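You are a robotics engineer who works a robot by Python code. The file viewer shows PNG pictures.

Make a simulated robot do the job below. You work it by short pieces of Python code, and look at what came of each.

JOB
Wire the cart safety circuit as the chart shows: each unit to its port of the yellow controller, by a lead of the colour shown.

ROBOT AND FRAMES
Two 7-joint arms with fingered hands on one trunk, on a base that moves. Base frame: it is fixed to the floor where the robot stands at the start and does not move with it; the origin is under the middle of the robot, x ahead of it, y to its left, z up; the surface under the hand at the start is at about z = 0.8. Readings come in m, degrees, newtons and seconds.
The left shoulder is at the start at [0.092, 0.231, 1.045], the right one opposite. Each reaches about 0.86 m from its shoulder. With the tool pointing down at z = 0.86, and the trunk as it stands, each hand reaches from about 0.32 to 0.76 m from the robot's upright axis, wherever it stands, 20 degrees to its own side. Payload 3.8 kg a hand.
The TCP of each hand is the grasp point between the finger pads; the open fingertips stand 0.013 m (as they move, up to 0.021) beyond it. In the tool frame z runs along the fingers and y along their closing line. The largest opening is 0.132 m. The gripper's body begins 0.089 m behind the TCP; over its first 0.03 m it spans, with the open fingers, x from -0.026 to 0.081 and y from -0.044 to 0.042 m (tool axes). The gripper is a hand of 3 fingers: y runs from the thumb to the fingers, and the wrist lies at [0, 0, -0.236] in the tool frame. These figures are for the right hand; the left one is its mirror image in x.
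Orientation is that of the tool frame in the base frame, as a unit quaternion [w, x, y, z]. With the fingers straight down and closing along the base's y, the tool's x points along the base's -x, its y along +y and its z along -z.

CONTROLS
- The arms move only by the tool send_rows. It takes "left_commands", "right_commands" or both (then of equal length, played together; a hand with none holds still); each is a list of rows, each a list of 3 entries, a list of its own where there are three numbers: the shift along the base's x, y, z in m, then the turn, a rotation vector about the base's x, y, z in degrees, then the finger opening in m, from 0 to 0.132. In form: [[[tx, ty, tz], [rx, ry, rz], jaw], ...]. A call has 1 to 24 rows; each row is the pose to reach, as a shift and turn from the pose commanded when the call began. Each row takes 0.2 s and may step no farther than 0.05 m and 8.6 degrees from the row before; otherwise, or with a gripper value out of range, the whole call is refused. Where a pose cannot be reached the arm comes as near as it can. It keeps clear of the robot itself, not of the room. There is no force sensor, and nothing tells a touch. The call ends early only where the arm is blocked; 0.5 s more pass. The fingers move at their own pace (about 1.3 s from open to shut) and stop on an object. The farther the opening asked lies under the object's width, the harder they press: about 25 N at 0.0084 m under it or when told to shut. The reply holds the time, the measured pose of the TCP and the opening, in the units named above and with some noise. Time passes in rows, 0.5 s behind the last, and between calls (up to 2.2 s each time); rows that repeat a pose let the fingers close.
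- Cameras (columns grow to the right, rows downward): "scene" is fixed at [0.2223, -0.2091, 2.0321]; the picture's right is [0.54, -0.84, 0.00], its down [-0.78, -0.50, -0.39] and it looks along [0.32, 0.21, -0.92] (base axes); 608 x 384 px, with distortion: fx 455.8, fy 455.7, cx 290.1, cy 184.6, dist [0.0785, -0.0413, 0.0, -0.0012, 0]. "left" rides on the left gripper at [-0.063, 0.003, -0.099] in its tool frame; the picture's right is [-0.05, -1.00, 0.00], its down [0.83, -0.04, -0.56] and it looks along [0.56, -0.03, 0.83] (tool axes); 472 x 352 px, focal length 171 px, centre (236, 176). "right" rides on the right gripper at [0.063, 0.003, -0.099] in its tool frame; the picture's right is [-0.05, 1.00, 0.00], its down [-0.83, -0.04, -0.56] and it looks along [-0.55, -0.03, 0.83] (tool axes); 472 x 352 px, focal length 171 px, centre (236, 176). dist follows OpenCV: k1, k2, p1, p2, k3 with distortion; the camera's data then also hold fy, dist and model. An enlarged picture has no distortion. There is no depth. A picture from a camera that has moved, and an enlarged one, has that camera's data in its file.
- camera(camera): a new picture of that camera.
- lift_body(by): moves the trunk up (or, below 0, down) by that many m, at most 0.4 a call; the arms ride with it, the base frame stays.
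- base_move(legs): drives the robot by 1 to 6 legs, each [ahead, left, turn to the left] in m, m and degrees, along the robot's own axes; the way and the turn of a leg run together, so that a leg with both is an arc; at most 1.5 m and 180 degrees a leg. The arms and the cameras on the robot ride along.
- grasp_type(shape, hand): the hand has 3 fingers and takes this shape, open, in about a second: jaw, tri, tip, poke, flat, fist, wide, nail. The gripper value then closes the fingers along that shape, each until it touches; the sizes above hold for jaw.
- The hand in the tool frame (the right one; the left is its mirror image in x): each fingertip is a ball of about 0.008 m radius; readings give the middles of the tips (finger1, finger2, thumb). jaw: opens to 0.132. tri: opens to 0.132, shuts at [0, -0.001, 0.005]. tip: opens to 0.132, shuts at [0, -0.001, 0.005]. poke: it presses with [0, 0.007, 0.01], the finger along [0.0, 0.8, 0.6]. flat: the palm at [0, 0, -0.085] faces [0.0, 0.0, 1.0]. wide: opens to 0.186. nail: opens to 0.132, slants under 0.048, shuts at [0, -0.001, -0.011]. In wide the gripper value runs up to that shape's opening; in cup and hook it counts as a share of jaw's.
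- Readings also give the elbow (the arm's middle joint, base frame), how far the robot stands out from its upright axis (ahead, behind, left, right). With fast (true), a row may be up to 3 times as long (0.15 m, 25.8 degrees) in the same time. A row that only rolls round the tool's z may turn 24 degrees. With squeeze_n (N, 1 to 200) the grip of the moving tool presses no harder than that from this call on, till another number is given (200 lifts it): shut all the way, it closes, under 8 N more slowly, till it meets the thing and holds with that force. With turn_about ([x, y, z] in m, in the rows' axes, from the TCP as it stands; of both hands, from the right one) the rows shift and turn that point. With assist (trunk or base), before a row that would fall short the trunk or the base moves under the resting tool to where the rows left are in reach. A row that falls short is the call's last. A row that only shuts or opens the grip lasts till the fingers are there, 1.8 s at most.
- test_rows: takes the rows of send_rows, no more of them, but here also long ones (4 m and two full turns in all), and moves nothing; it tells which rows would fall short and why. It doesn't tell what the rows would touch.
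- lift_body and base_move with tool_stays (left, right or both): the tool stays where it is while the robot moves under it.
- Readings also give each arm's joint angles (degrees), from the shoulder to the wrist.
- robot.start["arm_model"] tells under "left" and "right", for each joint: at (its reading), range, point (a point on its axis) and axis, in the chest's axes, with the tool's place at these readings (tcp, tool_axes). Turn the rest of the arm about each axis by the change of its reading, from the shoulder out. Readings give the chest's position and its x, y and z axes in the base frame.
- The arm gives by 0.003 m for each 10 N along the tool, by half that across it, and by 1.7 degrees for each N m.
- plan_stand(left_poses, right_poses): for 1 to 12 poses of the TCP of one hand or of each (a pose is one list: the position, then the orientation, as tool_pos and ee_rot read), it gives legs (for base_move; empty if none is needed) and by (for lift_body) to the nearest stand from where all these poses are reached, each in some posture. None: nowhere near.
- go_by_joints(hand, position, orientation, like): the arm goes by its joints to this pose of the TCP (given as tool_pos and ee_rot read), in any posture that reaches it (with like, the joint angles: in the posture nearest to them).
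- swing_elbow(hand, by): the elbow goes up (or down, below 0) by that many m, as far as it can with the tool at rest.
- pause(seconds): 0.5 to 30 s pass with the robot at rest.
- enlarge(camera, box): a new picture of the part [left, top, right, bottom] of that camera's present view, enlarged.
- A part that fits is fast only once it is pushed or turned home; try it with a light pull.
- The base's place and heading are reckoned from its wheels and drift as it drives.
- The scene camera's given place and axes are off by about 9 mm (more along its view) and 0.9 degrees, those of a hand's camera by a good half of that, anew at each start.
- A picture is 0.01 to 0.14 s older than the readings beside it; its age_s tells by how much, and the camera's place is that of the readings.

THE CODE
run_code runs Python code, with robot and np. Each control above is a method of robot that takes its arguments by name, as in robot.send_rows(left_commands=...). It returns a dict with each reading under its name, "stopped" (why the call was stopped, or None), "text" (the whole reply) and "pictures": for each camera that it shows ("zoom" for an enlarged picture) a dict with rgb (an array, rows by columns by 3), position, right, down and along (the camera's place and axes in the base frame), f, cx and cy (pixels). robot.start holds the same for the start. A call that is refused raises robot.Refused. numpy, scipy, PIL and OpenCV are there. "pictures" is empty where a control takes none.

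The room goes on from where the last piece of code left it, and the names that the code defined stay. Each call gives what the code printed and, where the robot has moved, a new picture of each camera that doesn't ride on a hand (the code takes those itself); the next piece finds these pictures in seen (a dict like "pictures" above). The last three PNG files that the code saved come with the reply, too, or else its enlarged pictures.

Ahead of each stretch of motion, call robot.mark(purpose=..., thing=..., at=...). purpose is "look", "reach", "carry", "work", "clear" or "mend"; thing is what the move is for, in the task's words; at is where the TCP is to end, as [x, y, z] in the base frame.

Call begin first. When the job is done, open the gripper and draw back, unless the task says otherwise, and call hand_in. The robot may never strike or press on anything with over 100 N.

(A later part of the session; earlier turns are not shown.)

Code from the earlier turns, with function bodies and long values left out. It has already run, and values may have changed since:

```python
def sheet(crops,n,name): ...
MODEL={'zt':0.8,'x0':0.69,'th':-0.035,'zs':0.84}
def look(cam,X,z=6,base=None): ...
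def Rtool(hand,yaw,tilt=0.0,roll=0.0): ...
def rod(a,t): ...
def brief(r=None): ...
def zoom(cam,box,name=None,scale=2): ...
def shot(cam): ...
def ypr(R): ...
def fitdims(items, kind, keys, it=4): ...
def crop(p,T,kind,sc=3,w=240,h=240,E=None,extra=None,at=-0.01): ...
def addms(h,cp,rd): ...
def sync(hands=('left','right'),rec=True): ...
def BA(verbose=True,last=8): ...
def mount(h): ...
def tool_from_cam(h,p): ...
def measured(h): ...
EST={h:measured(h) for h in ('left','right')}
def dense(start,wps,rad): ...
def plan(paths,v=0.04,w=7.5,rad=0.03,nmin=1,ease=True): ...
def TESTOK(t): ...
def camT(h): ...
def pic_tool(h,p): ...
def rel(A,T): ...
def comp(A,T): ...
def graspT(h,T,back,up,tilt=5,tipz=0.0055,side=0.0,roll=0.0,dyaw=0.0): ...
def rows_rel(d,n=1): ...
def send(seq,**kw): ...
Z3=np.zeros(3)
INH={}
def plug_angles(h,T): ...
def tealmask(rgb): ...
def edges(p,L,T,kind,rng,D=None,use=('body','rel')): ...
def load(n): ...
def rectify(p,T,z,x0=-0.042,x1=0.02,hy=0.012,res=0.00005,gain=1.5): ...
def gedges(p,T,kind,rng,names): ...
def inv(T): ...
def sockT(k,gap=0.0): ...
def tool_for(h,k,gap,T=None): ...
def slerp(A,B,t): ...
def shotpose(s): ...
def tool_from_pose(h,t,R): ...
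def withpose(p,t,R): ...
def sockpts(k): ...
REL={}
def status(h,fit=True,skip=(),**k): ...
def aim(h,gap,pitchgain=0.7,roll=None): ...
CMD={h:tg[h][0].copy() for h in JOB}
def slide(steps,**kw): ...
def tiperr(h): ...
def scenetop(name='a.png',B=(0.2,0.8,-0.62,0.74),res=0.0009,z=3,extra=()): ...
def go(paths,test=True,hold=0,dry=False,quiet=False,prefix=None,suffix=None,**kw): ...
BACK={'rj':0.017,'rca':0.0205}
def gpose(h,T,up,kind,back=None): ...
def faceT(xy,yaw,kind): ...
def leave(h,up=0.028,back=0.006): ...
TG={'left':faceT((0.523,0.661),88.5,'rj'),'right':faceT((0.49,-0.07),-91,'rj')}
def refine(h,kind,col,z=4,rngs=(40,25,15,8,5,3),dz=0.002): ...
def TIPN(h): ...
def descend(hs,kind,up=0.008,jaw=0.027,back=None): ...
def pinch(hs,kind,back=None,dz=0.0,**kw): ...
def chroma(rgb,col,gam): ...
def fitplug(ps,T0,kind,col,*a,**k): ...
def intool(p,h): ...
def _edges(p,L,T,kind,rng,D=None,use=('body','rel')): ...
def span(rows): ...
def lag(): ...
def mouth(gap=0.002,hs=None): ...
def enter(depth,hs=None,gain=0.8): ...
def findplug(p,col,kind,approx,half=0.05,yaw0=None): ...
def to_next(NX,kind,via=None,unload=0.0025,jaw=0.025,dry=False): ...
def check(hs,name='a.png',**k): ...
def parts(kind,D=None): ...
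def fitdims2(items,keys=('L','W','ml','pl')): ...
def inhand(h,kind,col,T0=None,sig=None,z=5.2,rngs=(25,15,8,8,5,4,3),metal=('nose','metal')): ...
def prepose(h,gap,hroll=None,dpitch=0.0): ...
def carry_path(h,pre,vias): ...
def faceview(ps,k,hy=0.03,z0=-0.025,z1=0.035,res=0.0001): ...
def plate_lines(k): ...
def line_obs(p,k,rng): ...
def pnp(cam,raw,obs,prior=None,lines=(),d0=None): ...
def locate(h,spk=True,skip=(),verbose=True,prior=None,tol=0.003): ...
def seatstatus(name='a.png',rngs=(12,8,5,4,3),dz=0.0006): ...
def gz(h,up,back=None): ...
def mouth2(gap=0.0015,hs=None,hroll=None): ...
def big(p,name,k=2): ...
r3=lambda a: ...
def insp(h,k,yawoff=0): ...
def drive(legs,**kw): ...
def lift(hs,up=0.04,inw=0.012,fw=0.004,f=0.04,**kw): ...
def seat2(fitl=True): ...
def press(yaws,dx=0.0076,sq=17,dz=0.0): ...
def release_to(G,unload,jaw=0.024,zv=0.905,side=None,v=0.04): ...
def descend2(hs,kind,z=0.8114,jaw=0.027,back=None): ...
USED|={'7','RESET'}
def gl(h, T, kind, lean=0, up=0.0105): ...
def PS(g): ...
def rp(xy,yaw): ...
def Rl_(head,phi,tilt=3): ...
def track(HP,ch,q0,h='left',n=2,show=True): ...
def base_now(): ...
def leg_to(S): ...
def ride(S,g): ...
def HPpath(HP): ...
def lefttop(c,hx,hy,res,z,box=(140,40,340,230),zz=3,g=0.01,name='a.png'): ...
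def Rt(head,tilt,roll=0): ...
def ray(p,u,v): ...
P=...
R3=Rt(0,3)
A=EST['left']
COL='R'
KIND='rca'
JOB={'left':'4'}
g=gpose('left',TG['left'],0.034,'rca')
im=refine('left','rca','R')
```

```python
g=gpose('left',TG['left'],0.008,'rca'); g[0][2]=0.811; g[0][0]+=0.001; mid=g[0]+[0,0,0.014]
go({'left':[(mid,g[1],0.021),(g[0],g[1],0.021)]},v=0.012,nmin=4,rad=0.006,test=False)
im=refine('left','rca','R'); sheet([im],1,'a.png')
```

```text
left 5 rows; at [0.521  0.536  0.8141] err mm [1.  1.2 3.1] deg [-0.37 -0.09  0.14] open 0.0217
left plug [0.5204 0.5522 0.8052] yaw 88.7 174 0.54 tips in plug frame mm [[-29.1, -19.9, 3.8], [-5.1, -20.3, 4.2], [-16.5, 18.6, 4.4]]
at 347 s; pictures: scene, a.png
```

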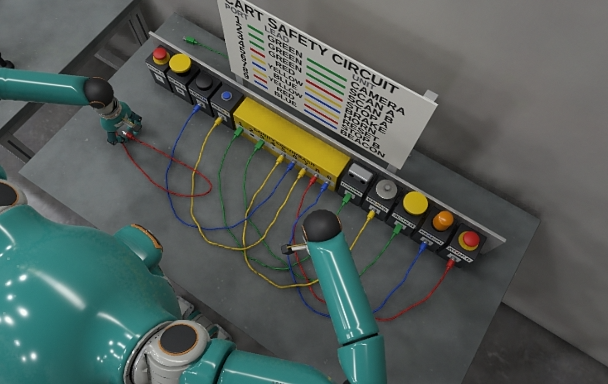

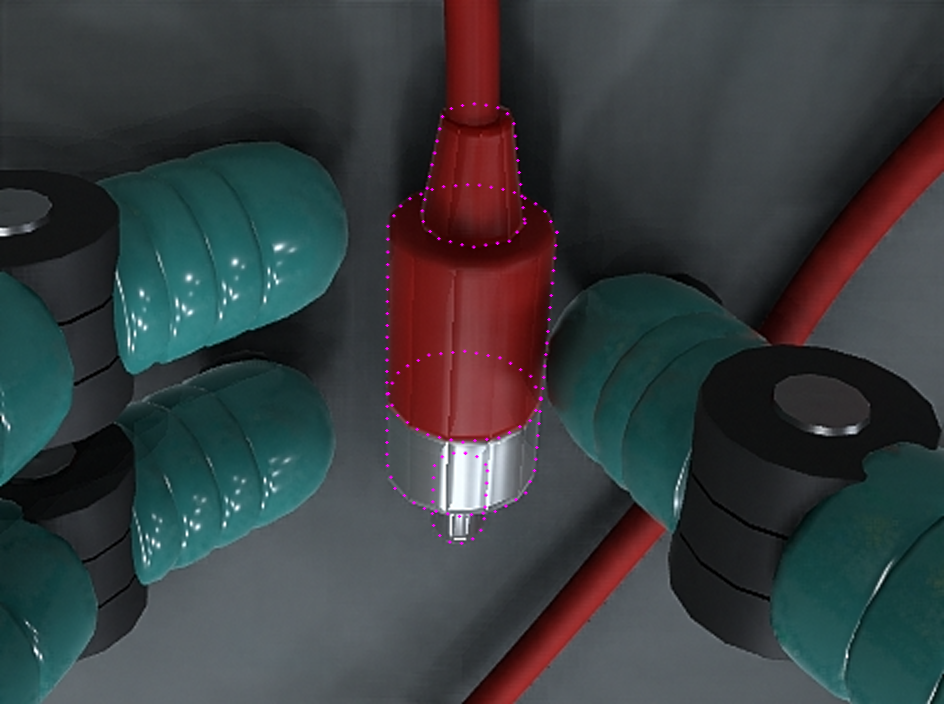

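```python
ims=pinch(['left'],'rca',squeeze_n=10); sheet(ims,1,'b.png')
robot.mark(purpose='carry',thing='red plug to port 4',at=prepose('left',0.008)[0].tolist())
lift(['left'],up=0.045,inw=0.012,fw=0.012)
check(['left'])
```

```text
left correction [-1.3 -0.8  0. ]
left at [0.5197 0.5354 0.8143] err mm [-0.2  1.1 -0.2] deg [ 0.16  0.19 -0.08] open 0.0108 [[-0.012, 0.0145, 0.0057], [0.0117, 0.0135, 0.0059], [-0.0004, -0.0146, 0.0035]]
left in hand [16.3  0.7 -7.8] [ 0.7  1.1 10. ] 166 0.18 tips [[-27.9, -14.4, 4.2], [-4.3, -13.4, 5.5], [-16.2, 14.7, 2.1]]
left 7 rows; at [0.5296 0.5229 0.8567] err mm [-1.3  0.9  0.7] deg [ 0.35 -0.47  0.26] open 0.0112
left in hand [16.9  0.3 -9.1] [ 0.7  0.9 11.8] 161 0.31 open 0.0112 tips [[-28.9, -12.7, 6.0], [-4.8, -12.2, 7.5], [-16.2, 14.8, 2.2]]
at 350 s; pictures: scene, b.png, a.png
```

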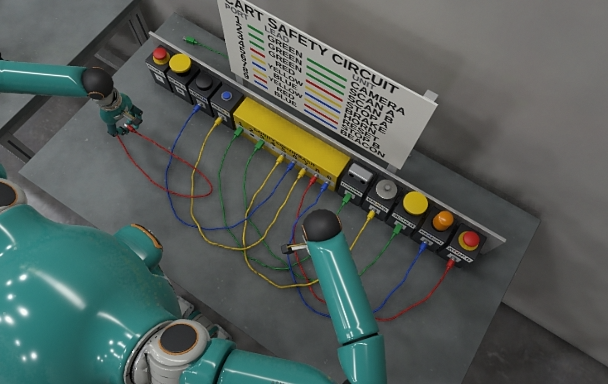

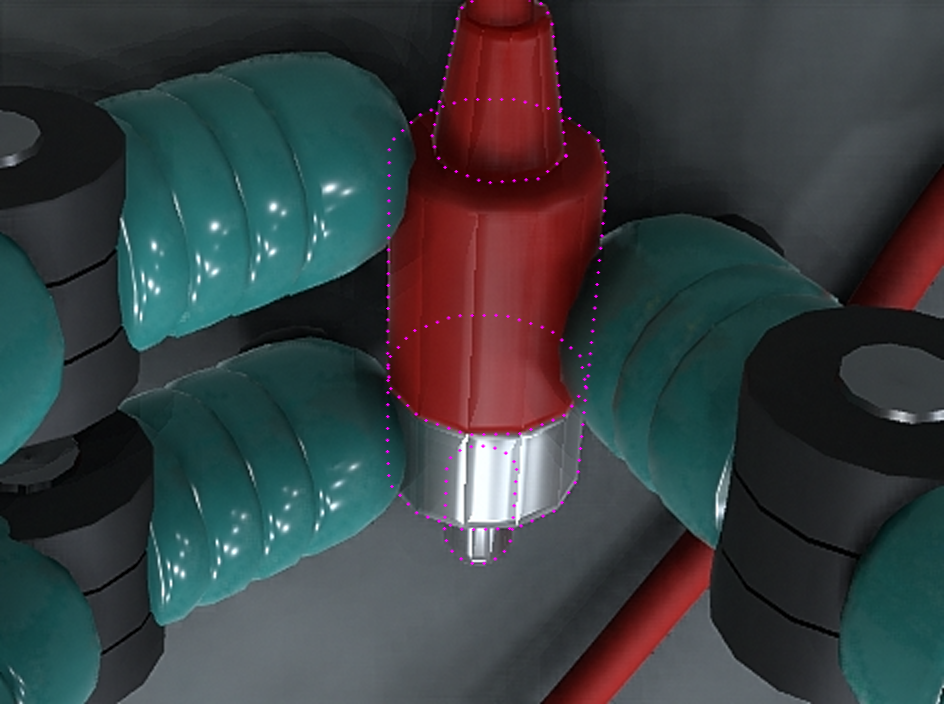

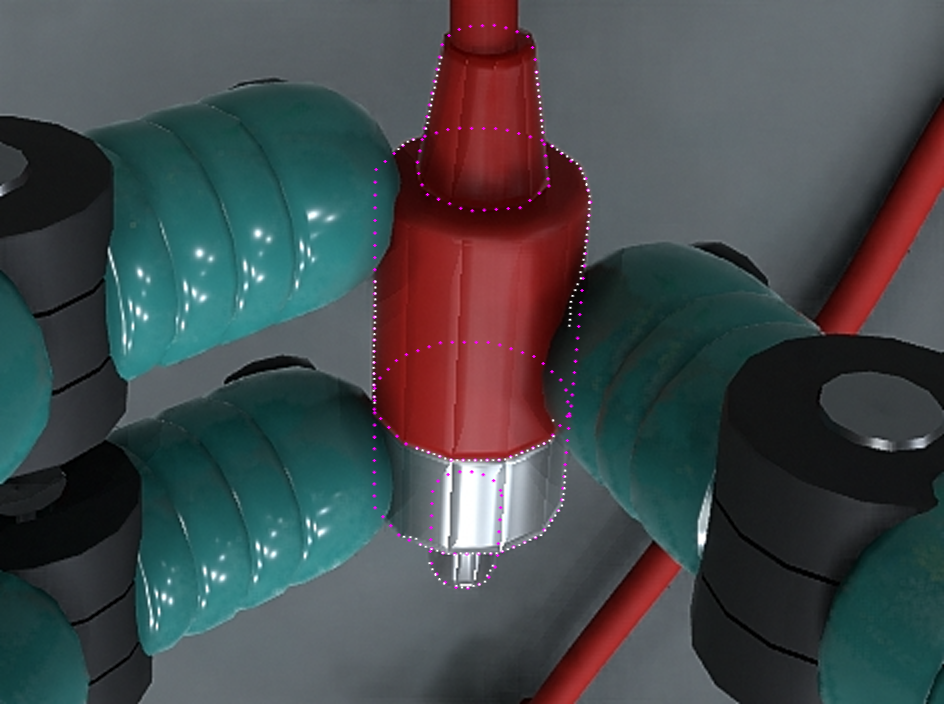

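```python
pre=prepose('left',0.008); print(pre[0],ypr(pre[1]))
P={'left':carry_path('left',pre,[(0.555,0.46,0.915,0.1),(0.565,0.30,0.94,0.45),(0.58,0.17,0.91,0.84)])}
go(P,v=0.026,rad=0.03)
sheet([status('left',rngs=(15,8,5,4,3))],1,'a.png'); lag(); brief()
```

```text
[0.6564 0.1411 0.8599] [ -3.0086   3.3105 176.9731]
left 21 rows; at [0.656  0.1431 0.8598] err mm [-0.4  2.  -0.1] deg [-0.16 -0.46 -0.29] open 0.0111
left located by 4 ..... med 2.0 lines 19 0.34 d mm [-1.08  0.88  0.05] sd [0.21 0.19 0.14]
   in hand [17.1  0.3 -9.3] [ 0.9  1.9 11.2] 160 0.21
   face [-17.51   2.38  -0.01] TIP [-8.35  2.38  0.08] angles [-0.   0.6  8.1]
left located - commanded [-0.64  2.5   0.1 ]
left [0.6557 0.1516 0.8596] open 0.0111 q [ 94  22 -70  64  78 -83 -29] elbow [0.48 0.42 1.11]
right [ 0.4696 -0.1307  0.9715] open 0.0276 q [ 72  92 -49 125  96 -90   4] elbow [ 0.24 -0.33  1.2 ]
base [0.0993, 0.2169, -3.0] chest [0.1092, 0.2135, 1.1556] [0.9639, -0.0548, -0.2604] trunk [-0.45, 0.032] t 354.4 stopped None
at 355 s; pictures: scene, a.png
```

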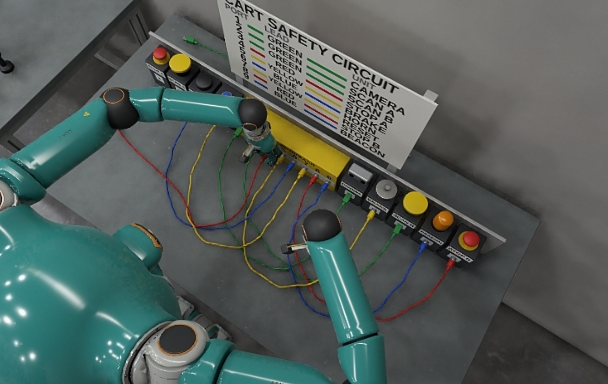

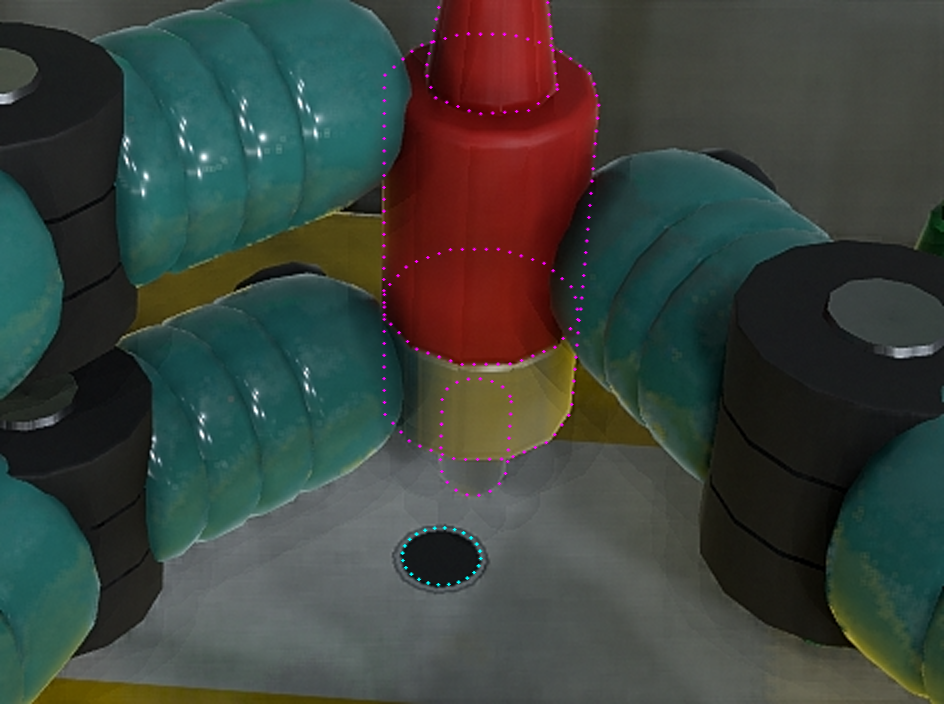

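```python
robot.mark(purpose='work',thing='red plug into port 4',at=(EST['left'][0]+[0.018,-0.003,0]).tolist())
REL['left']=(REL['left'][0]+[0,0.0002,0],REL['left'][1])
mouth(0.0018)
sheet([status('left',rngs=(8,5,4,3))],1,'a.png'); lag(); big(zoom('left',(156,110,346,250)),'b.png')
```

```text
left at [0.6623 0.1395 0.8598] err mm [ 0.  -1.3 -0.1] deg [ 0.02 -0.08 -0.12] open 0.0111 [[-0.0124, 0.0137, 0.0052], [0.0117, 0.0132, 0.0053], [0.0, -0.0142, 0.0041]]
left located by .... med 1.2 lines 19 0.10 d mm [-0.41  0.64  0.71] sd [0.3  0.33 0.24]
   in hand [17.2  0.3 -9.3] [ 0.7  2.5 11.9] 164 0.23
   face [-11.44  -1.36   0.33] TIP [-2.29 -1.42  0.54] angles [-0.3  1.3  8.7]
left located - commanded [-1.26  1.45  0.5 ]
at 356 s; pictures: scene, a.png, b.png
```

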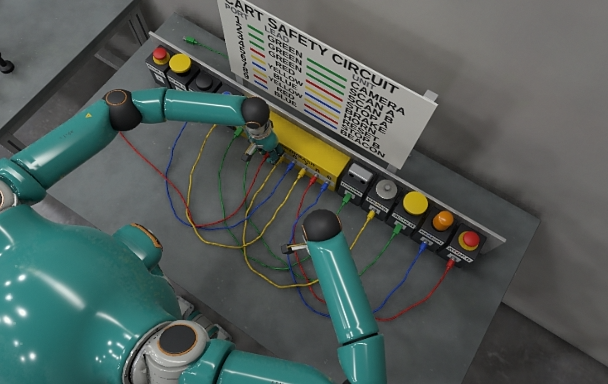

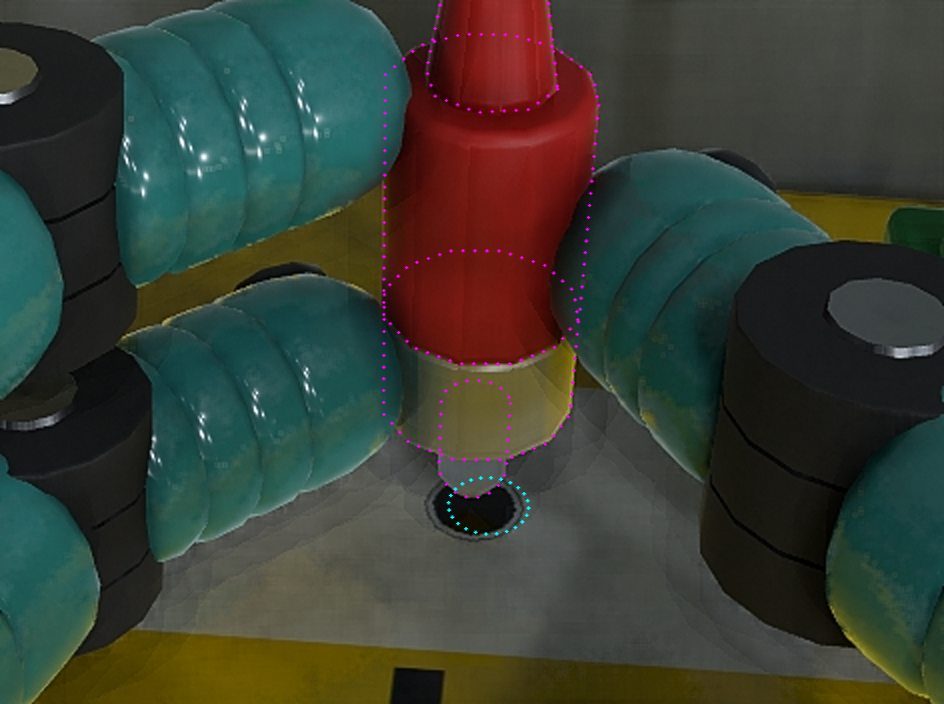

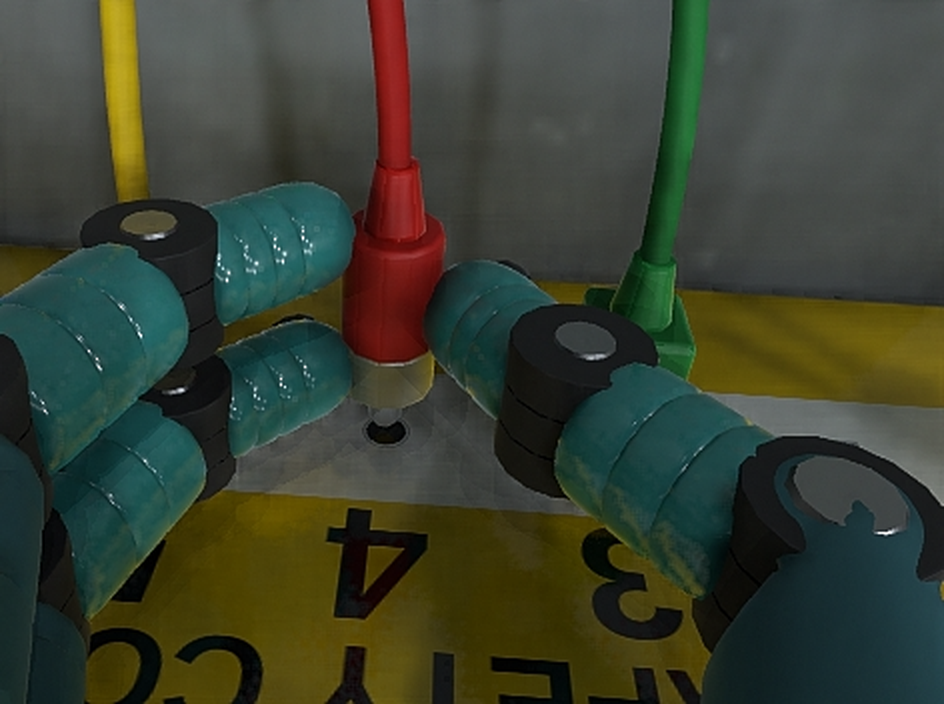

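```python
REL['left']=(REL['left'][0]+[-0.0002,0.0008,-0.0002],REL['left'][1])
enter(0.0105,gain=0.85)
seat2()
```

```text
left at [0.6715 0.1389 0.8592] err mm [-3.2 -0.8 -0.8] deg [ 0.16  0.43 -0.05] open 0.011 [[-0.0124, 0.0137, 0.0052], [0.0122, 0.0126, 0.0037], [-0.0005, -0.0121, 0.0042]]
left located by ..... med 1.3 lines 11 0.14 d mm [-0.8   1.39  0.51] sd [0.28 0.32 0.24]
   in hand [13.8  0.7 -9.5] [ 2.4  2.9 12. ] 137 0.73
   face [-4.99 -0.31 -0.64] TIP [ 4.16 -0.1  -0.44] angles [1.3 1.2 8.8]
   DEPTH INDEX -5.53
left located - commanded [-4.31  1.47  0.13]
at 358 s; pictures: scene, a.png
```

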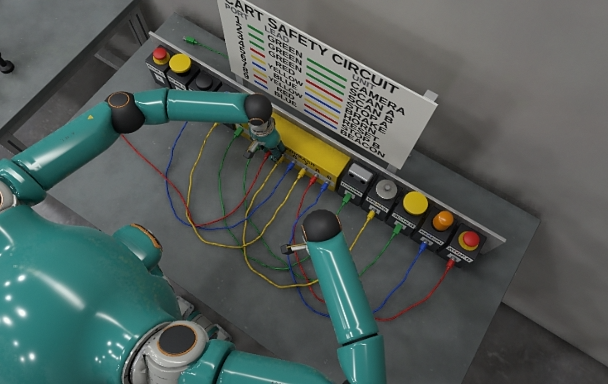

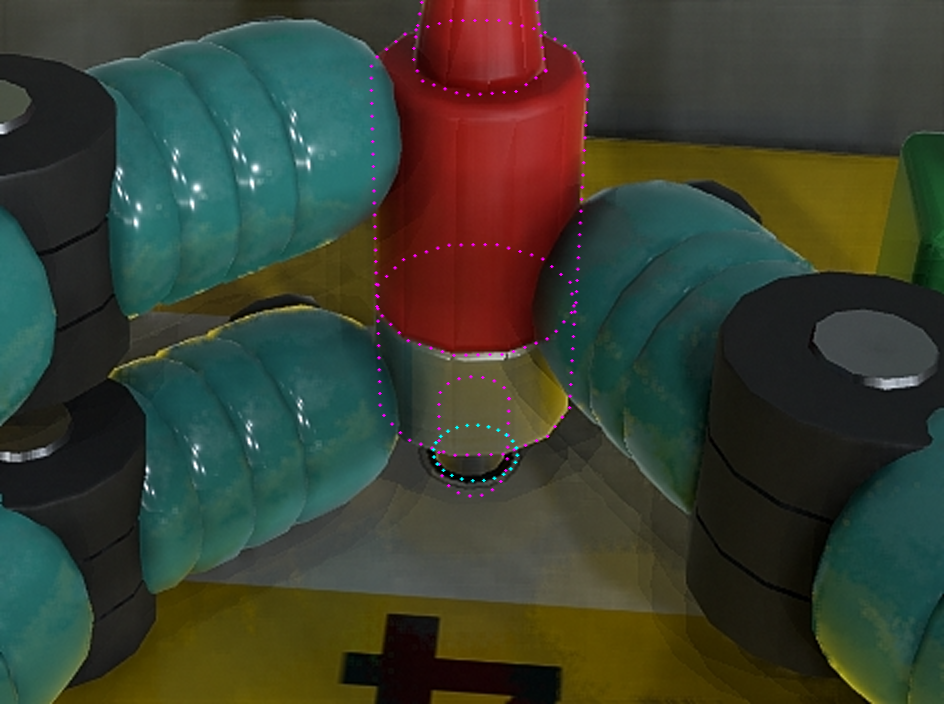

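```python
slide({'left':[(-0.0025,0,0),(-0.003,0,0),(-0.003,0,0),(-0.0052,0,-0.0003),(-0.0075,0,-0.0005),(-0.0096,0,-0.0007)]},squeeze_n=2)
ims=[status('left',skip=('4',),sig=[0.008,0.003,0.001,0.03,0.002,0.05],metal=('metal',),rngs=(70,50,30,20,12,8,5,4,3))]; sheet(ims,1,'a.png'); lag()
```

```text
left at [0.6667 0.1403 0.8588] err mm [ 4.7  0.  -0.1] deg [ 0.01 -0.47  0.11] open 0.0111 [[-0.012, 0.0134, 0.0051], [0.0118, 0.0134, 0.0054], [0.0001, -0.0143, 0.0045]]
left located by .... med 1.2 lines 15 0.12 d mm [-0.06  0.12  1.47] sd [0.3  0.33 0.25]
   in hand [ 18.8   0.1 -11. ] [ 0.6  2.6 11.2] 147 0.58
   face [-5.19 -0.58 -1.52] TIP [ 3.96 -0.64 -1.28] angles [-0.3  1.5  8. ]
left located - commanded [0.07 1.98 1.3 ]
at 359 s; pictures: scene, a.png
```

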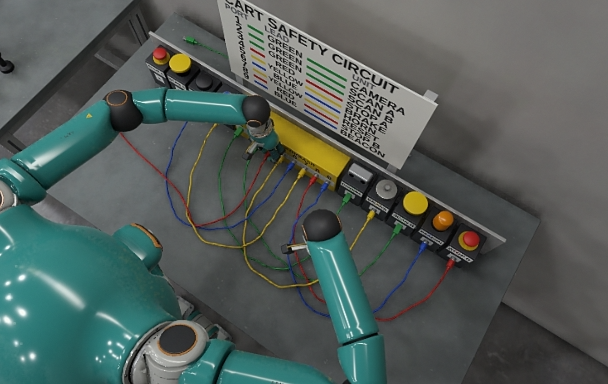

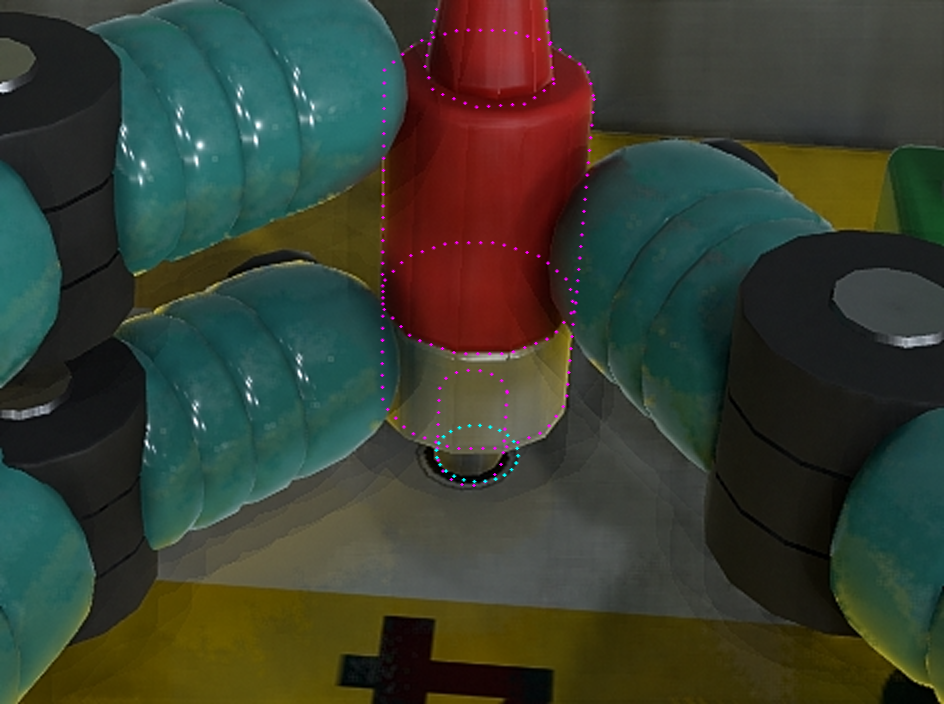

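```python
slide({'left':[(-0.0014,0,-0.001),(-0.0026,0,-0.0018)]},squeeze_n=2)
ims=[status('left',skip=('4',),sig=[0.008,0.003,0.001,0.03,0.002,0.05],metal=('metal',),rngs=(40,30,20,12,8,5,4,3))]; sheet(ims,1,'a.png'); lag()
```

```text
left at [0.6633 0.1405 0.8563] err mm [-0.5 -0.2 -2. ] deg [ 0.14  0.09 -0.04] open 0.0107 [[-0.0121, 0.0127, 0.0048], [0.0118, 0.0134, 0.0054], [0.0001, -0.0143, 0.0045]]
left located by ..... med 1.4 lines 19 0.11 d mm [-0.5   0.16  1.71] sd [0.29 0.32 0.23]
   in hand [22.8  0.3 -9.8] [ 1.1  2.8 11.5] 144 0.34
   face [-4.58 -0.51 -2.96] TIP [ 4.57 -0.47 -2.72] angles [0.2 1.5 8.4]
left located - commanded [-0.8   1.79  0.66]
at 360 s; pictures: scene, a.png
```

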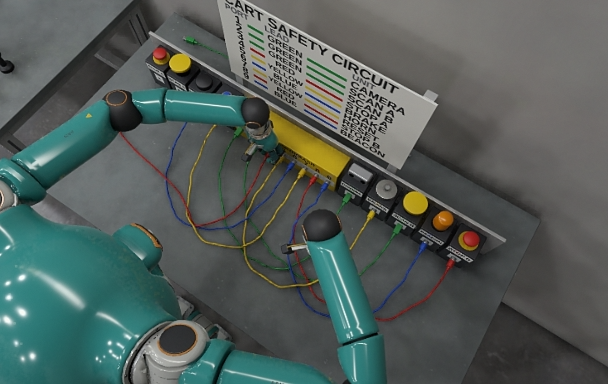

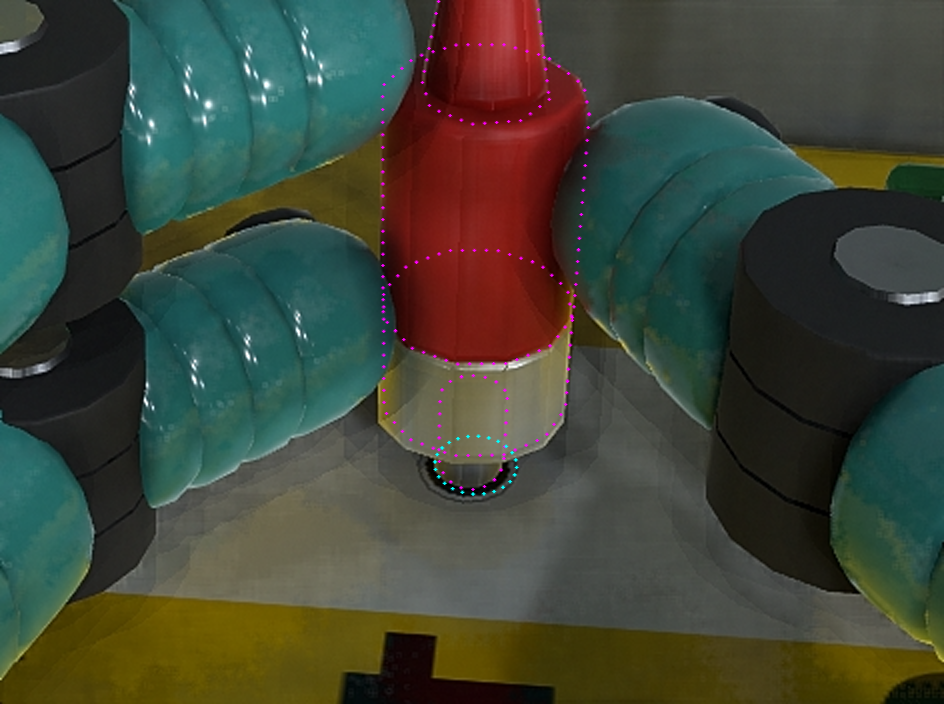

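```python
ims=[status('left',skip=('4',),sig=[0.004,0.003,0.003,0.03,0.15,0.05],rngs=(15,12,8,5,4,3))]; sheet(ims,1,'a.png'); lag()
```

```text
left located by ..... med 1.4 lines 19 0.12 d mm [-0.53  0.18  1.74] sd [0.29 0.32 0.23]
   in hand [23.1  0.1 -8.2] [ 0.7  9.7 11.2] 174 0.26
   face [-4.38 -0.6  -1.27] TIP [ 4.68 -0.57  0.07] angles [0.2 8.5 8. ]
left located - commanded [-0.84  1.81  0.69]
at 360 s; pictures: a.png
```

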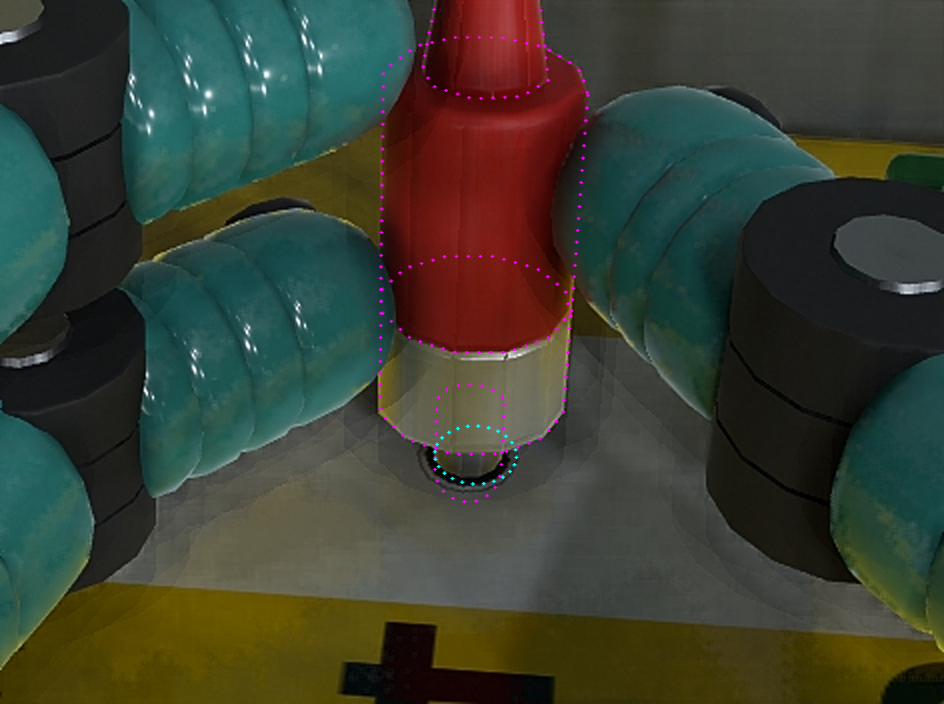

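```python
slide({'left':[(0.0002,0,0.001),(0.0004,0,0.0022),(0.0006,0,0.0034)]},squeeze_n=5)
ims=[status('left',skip=('4',),sig=[0.004,0.003,0.003,0.03,0.15,0.05],rngs=(25,15,12,8,5,4,3))]; sheet(ims,1,'a.png'); lag()
```

```text
left at [0.6632 0.1408 0.8587] err mm [-0.3  0.2 -2.4] deg [-0.02  0.07 -0.07] open 0.0096 [[-0.012, 0.011, 0.0047], [0.0118, 0.0134, 0.0054], [0.0001, -0.0132, 0.0037]]
left located by ..... med 1.5 lines 19 0.11 d mm [0.01 0.36 0.89] sd [0.3  0.32 0.23]
   in hand [22.8  0.1 -9.6] [ 1.7  7.4 10.5] 146 0.24
   face [-4.58 -0.34 -0.89] TIP [ 4.52 -0.18  0.06] angles [1.  5.9 7.3]
left located - commanded [-1.33  2.23 -0.8 ]
at 361 s; pictures: scene, a.png
```

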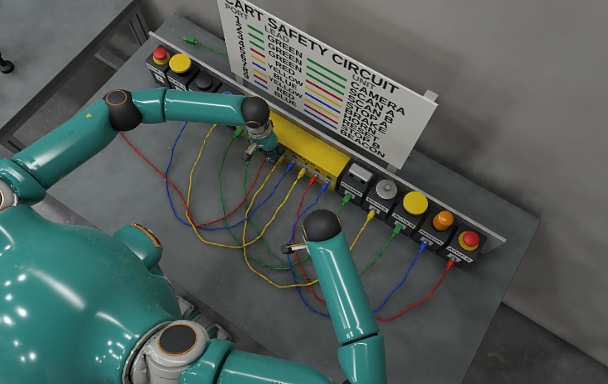

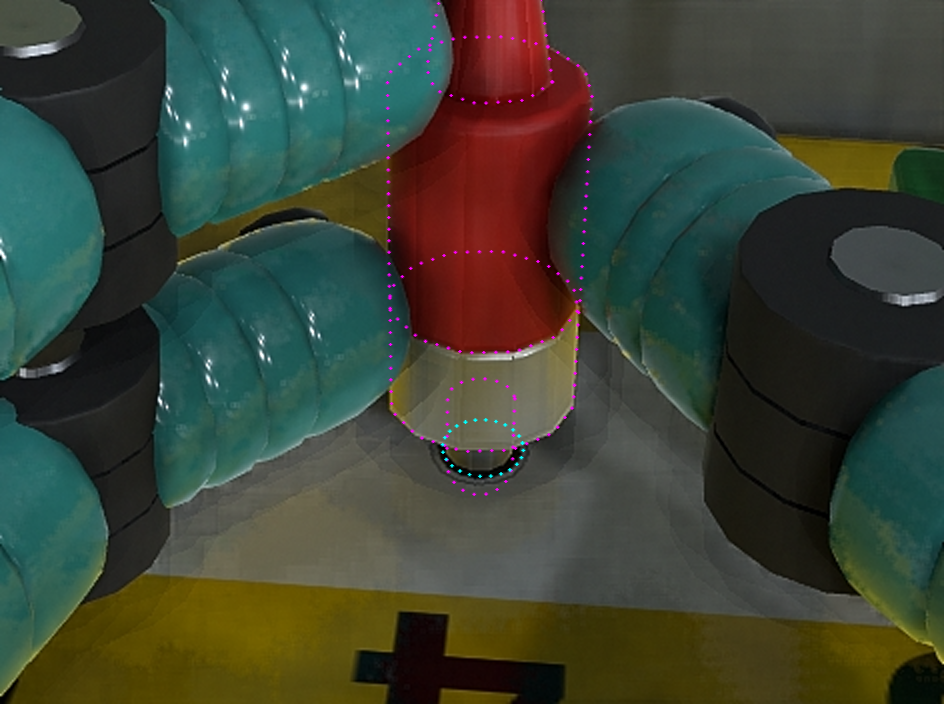

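```python
slide({'left':[(0,0,0,0.0195),(0.001,-0.0003,-0.004,0.0195),(0.0022,-0.0005,-0.007,0.0195),(0.0022,-0.0005,-0.007,0.0195),(0.0022,-0.0005,-0.007,0.0),(0.0022,-0.0005,-0.007,0.0)]},squeeze_n=10)
INH['left']=(INH['left'][0]+Rtool('left',0,3).T@np.array([-0.0022,0,0.0065]),INH['left'][1])
ims=[status('left',skip=('4',),sig=[0.004,0.003,0.004,0.03,0.15,0.05],rngs=(30,20,12,8,5,4,3))]; sheet(ims,1,'a.png'); lag()
```

```text
left at [0.6663 0.1402 0.8539] err mm [ 1.  -0.2  1.3] deg [ 0.09 -0.32  0.04] open 0.0125 [[-0.0122, 0.0136, 0.0054], [0.0119, 0.0137, 0.0043], [-0.0003, -0.0136, 0.0029]]
left located by .... med 0.9 lines 19 0.05 d mm [-0.6  -0.13 -0.2 ] sd [0.29 0.33 0.22]
   in hand [19.7 -0.2 -4.7] [ 1.5  8.9 10.2] 187 0.26
   face [-4.87 -0.84 -0.86] TIP [ 4.2  -0.69  0.38] angles [0.9 7.7 6.9]
left located - commanded [-0.83  2.19  1.15]
at 363 s; pictures: scene, a.png
```

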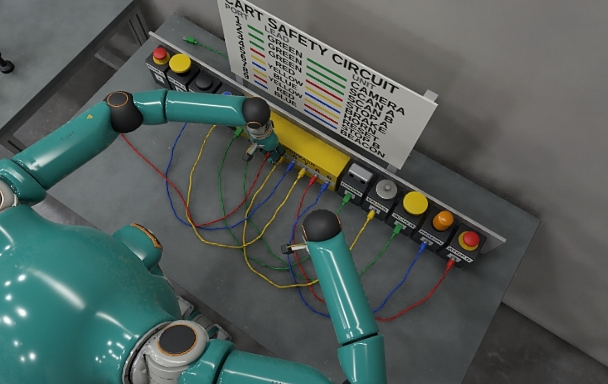

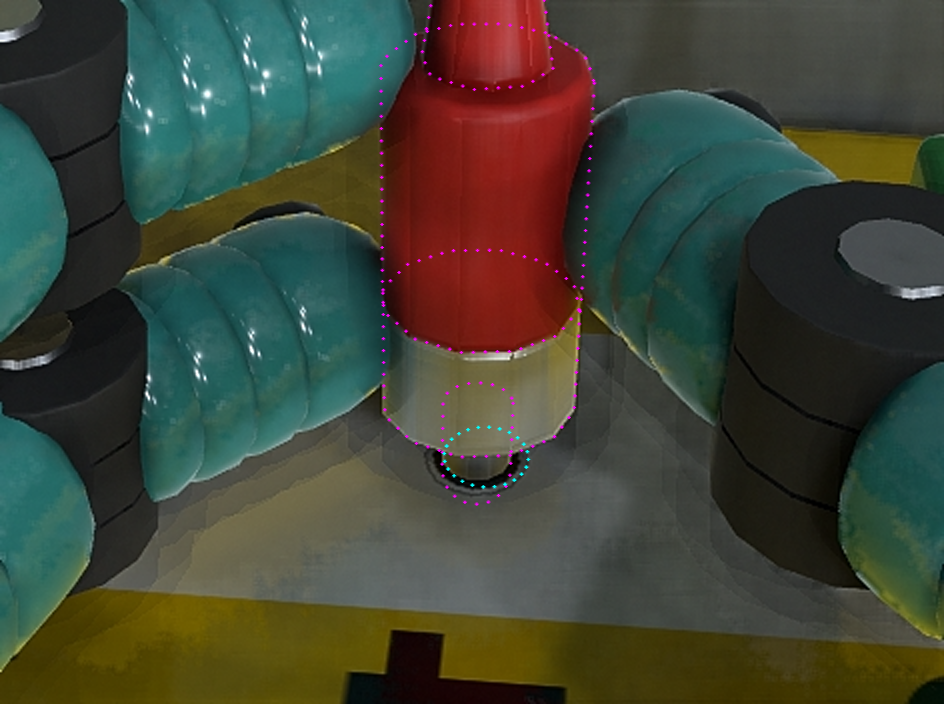

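```python
import inspect
print(JOB,KIND,COL,TG,USED,BACK)
seat2()
```

```text
{'left': '4'} rca R {'left': (array([0.5204, 0.5522, 0.8052]), array([[ 0.0223, -0.9998,  0.    ],
       [ 0.9998,  0.0223, -0.    ],
       [ 0.    ,  0.    ,  1.    ]])), 'right': (array([ 0.2452, -0.4655,  0.8061]), array([[-0.0295,  0.9996,  0.    ],
       [-0.9996, -0.0295,  0.    ],
       [ 0.    , -0.    ,  1.    ]]))} {'BEACON', '9', '1', 'SCANB', 'CAMERA', 'HORN', '8', '3', 'STOPB', '5', '6', 'BRAKE', '7', 'RESET'} {'rj': 0.0195, 'rca': 0.0176}
left located by .... med 0.8 lines 19 0.05 d mm [-0.56 -0.06 -0.22] sd [0.29 0.33 0.22]
   in hand [19.7 -0.2 -4.8] [ 1.6  8.9 11.1] 168 0.25
   face [-4.78 -0.73 -0.93] TIP [ 4.29 -0.56  0.3 ] angles [1.  7.7 7.8]
   DEPTH INDEX -5.57
left located - commanded [-0.8   2.27  1.12]
at 363 s; pictures: a.png
```

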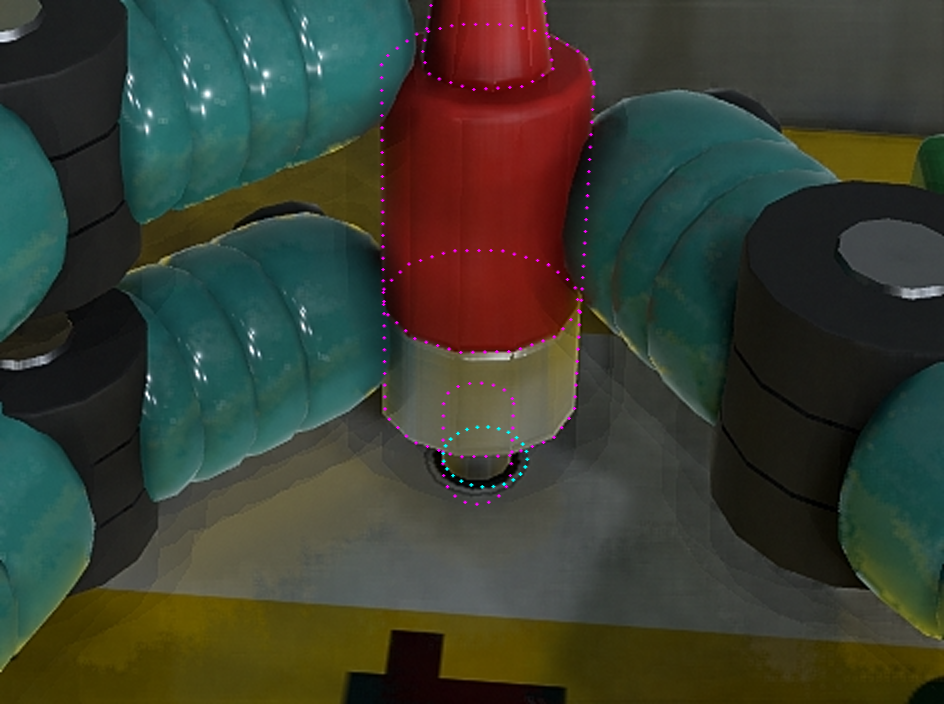

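```python
A=EST['left']; print(A[0],np.round(A[1],3)); print(np.round(rod([0,0,1],MODEL['th']).T@A[1],3)); print(CMD['left'],measured('left')[0])
```

```text
[0.6658 0.1404 0.8545] [[ 0.996 -0.06   0.065]
 [-0.056 -0.997 -0.061]
 [ 0.069  0.058 -0.996]]
[[ 0.998 -0.018  0.068]
 [-0.014 -0.998 -0.059]
 [ 0.069  0.058 -0.996]]
[0.6665 0.1381 0.8534] [0.6663 0.1402 0.8539]
at 363 s; pictures: none, as the robot has not moved
```

```python
robot.mark(purpose='work',thing='red plug into port 4',at=[0.672,0.140,0.857])
r=slide({'left':[(0.0003,0,0.0014,0,np.array([0,1.2,0])),(0.0008,0,0.0028,0,np.array([0,2.4,0])),(0.0014,0,0.0037,0,np.array([0,3.0,0]))]},squeeze_n=12)
seat2()
```

```text
left at [0.6669 0.1394 0.8571] err mm [-0.2 -1.  -1.1] deg [-0.04  0.19 -0.02] open 0.0117 [[-0.0118, 0.013, 0.0057], [0.012, 0.0125, 0.0045], [-0.0006, -0.0136, 0.003]]
left located by .... med 1.0 lines 19 0.09 d mm [-0.57  0.52 -0.29] sd [0.29 0.34 0.24]
   in hand [19.5  0.3 -5.3] [ 1.6  8.9 12.2] 173 0.44
   face [-4.86 -0.74  0.14] TIP [ 4.27 -0.56  0.85] angles [1.1 4.5 8.7]
   DEPTH INDEX -4.74
left located - commanded [-1.67  1.8   0.14]
at 364 s; pictures: scene, a.png
```

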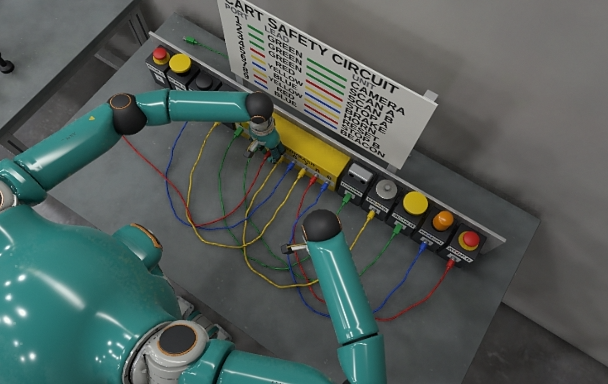

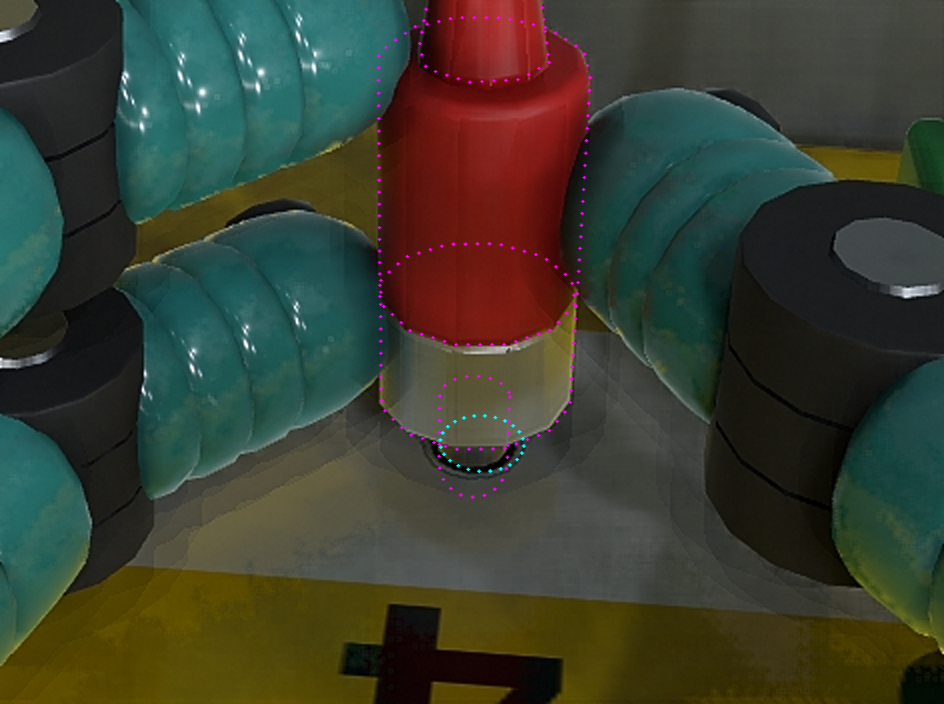

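```python
a=-2.0; dy=-np.radians(a)*0.019
st=[(x*0.0105,f*dy,f*0.0006,0,np.array([0,2.0*f,a*f])) for x,f in ((0.08,0.33),(0.25,0.67),(0.45,1),(0.65,1),(0.85,1),(1,1))]
r=slide({'left':st},squeeze_n=16)
seat2()
```

```text
left at [0.671  0.1395 0.8562] err mm [-5.8 -0.6 -1.6] deg [ 0.12  0.01 -0.33] open 0.0115 [[-0.0118, 0.013, 0.0057], [0.0124, 0.0127, 0.0049], [0.0, -0.0131, 0.0021]]
left located by ..... med 1.6 lines 12 0.17 d mm [0.3  0.11 1.38] sd [0.27 0.33 0.26]
   in hand [19.2  1.2 -5.1] [ 4.5  9.4 11. ] 158 0.25
   face [-0.16 -0.64 -0.28] TIP [ 8.98 -0.38  0.17] angles [1.6 2.9 7.8]
   DEPTH INDEX -0.4
left located - commanded [-6.96  1.11 -0.43]
at 366 s; pictures: scene, a.png
```

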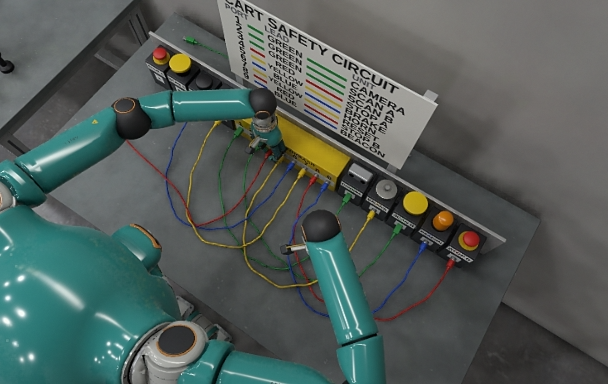

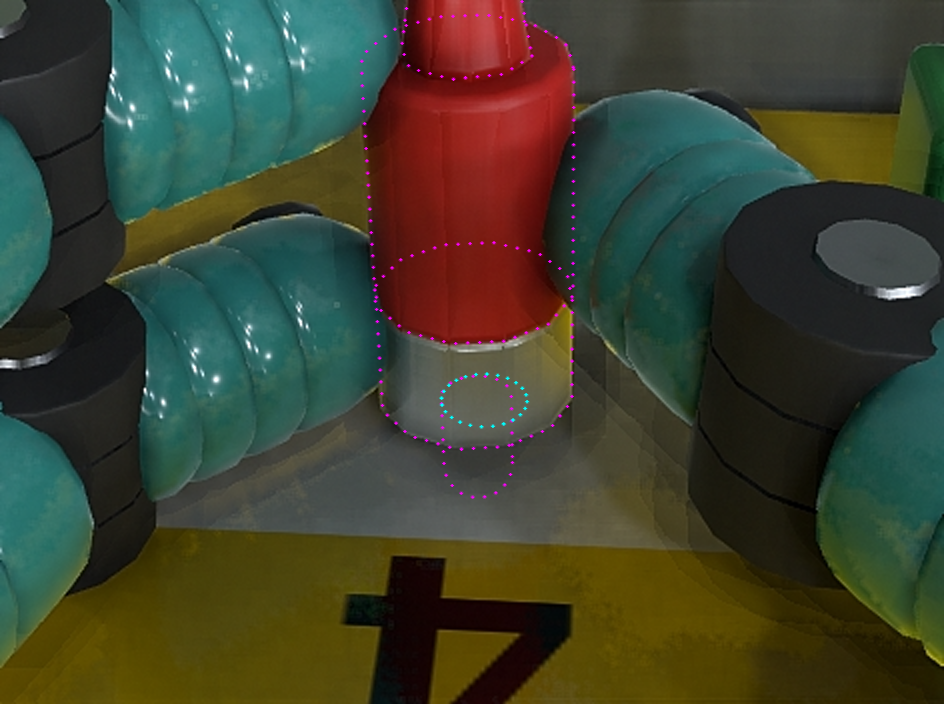

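```python
r=slide({'left':[(0.001,0,0.0002),(0.002,0,0.0004),(0.0028,0,0.0005)]},squeeze_n=20)
seat2()
```

```text
left at [0.6725 0.1388 0.8573] err mm [-1.7 -0.7 -0.5] deg [ 0.15 -0.13 -0.49] open 0.0114 [[-0.0118, 0.013, 0.0057], [0.0124, 0.0127, 0.0049], [0.0, -0.0131, 0.0021]]
left located by ... med 0.9 lines 11 0.16 d mm [-0.2  -0.41 -0.66] sd [0.29 0.33 0.27]
   in hand [19.2  1.5 -5.1] [ 5.3  9.5 10.4] 155 0.31
   face [ 0.73 -0.77 -0.14] TIP [ 9.86 -0.47  0.35] angles [1.9 3.1 7.4]
   DEPTH INDEX 0.61
left located - commanded [-8.95  0.79 -0.85]
at 367 s; pictures: scene, a.png
```

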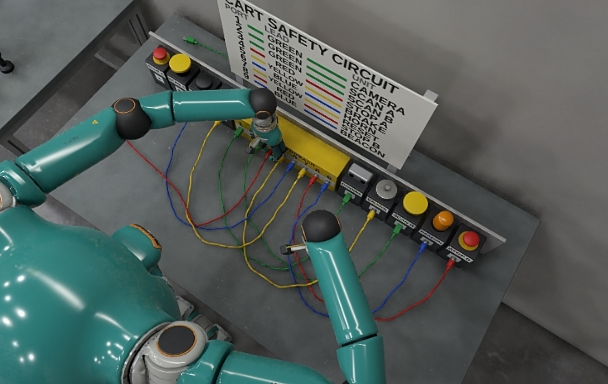

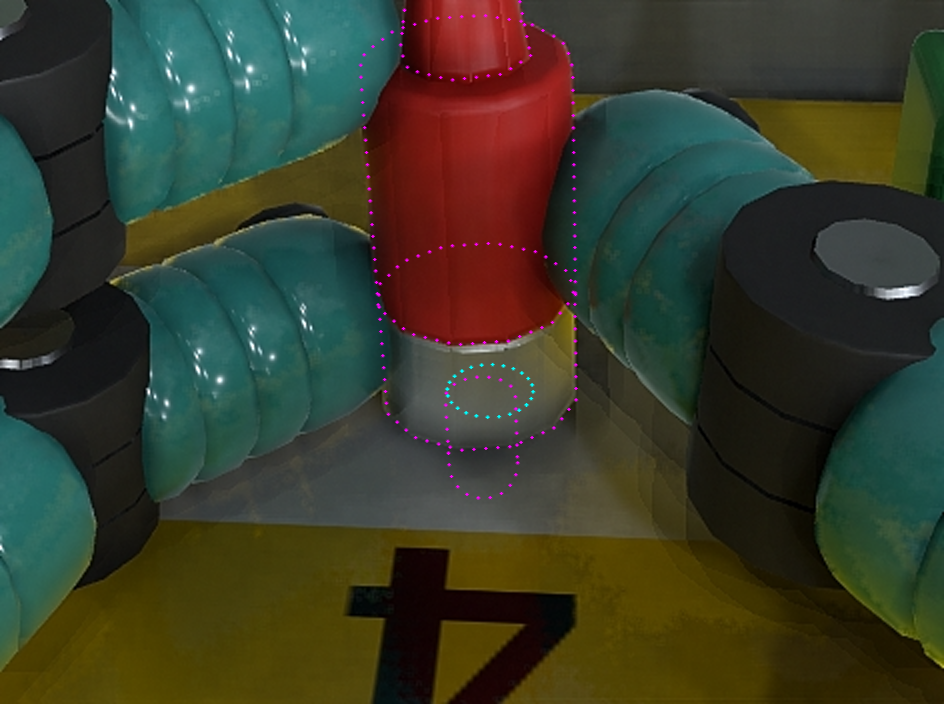

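```python
robot.mark(purpose='work',thing='light pull on the red plug in port 4',at=[0.670,0.139,0.857])
r=slide({'left':[(-0.003,0,0),(-0.006,0,-0.0003),(-0.0085,0,-0.0005),(-0.0097,0,-0.0005)]},squeeze_n=16)
seat2()
```

```text
left at [0.6726 0.1392 0.8567] err mm [10.1 -0.5 -0.2] deg [ 0.08 -0.29  0.65] open 0.0114 [[-0.0118, 0.013, 0.0057], [0.0124, 0.0127, 0.0049], [0.0, -0.0131, 0.0021]]
left located by .... med 1.1 lines 12 0.13 d mm [-1.09  0.16  0.34] sd [0.28 0.34 0.26]
   in hand [20.1  1.1 -5.1] [ 4.1  9.3 10.3] 159 0.34
   face [ 1.12 -0.75 -0.32] TIP [10.26 -0.52  0.18] angles [1.4 3.1 7.2]
   DEPTH INDEX 0.85
left located - commanded [ 0.21  1.12 -0.48]
at 368 s; pictures: scene, a.png
```

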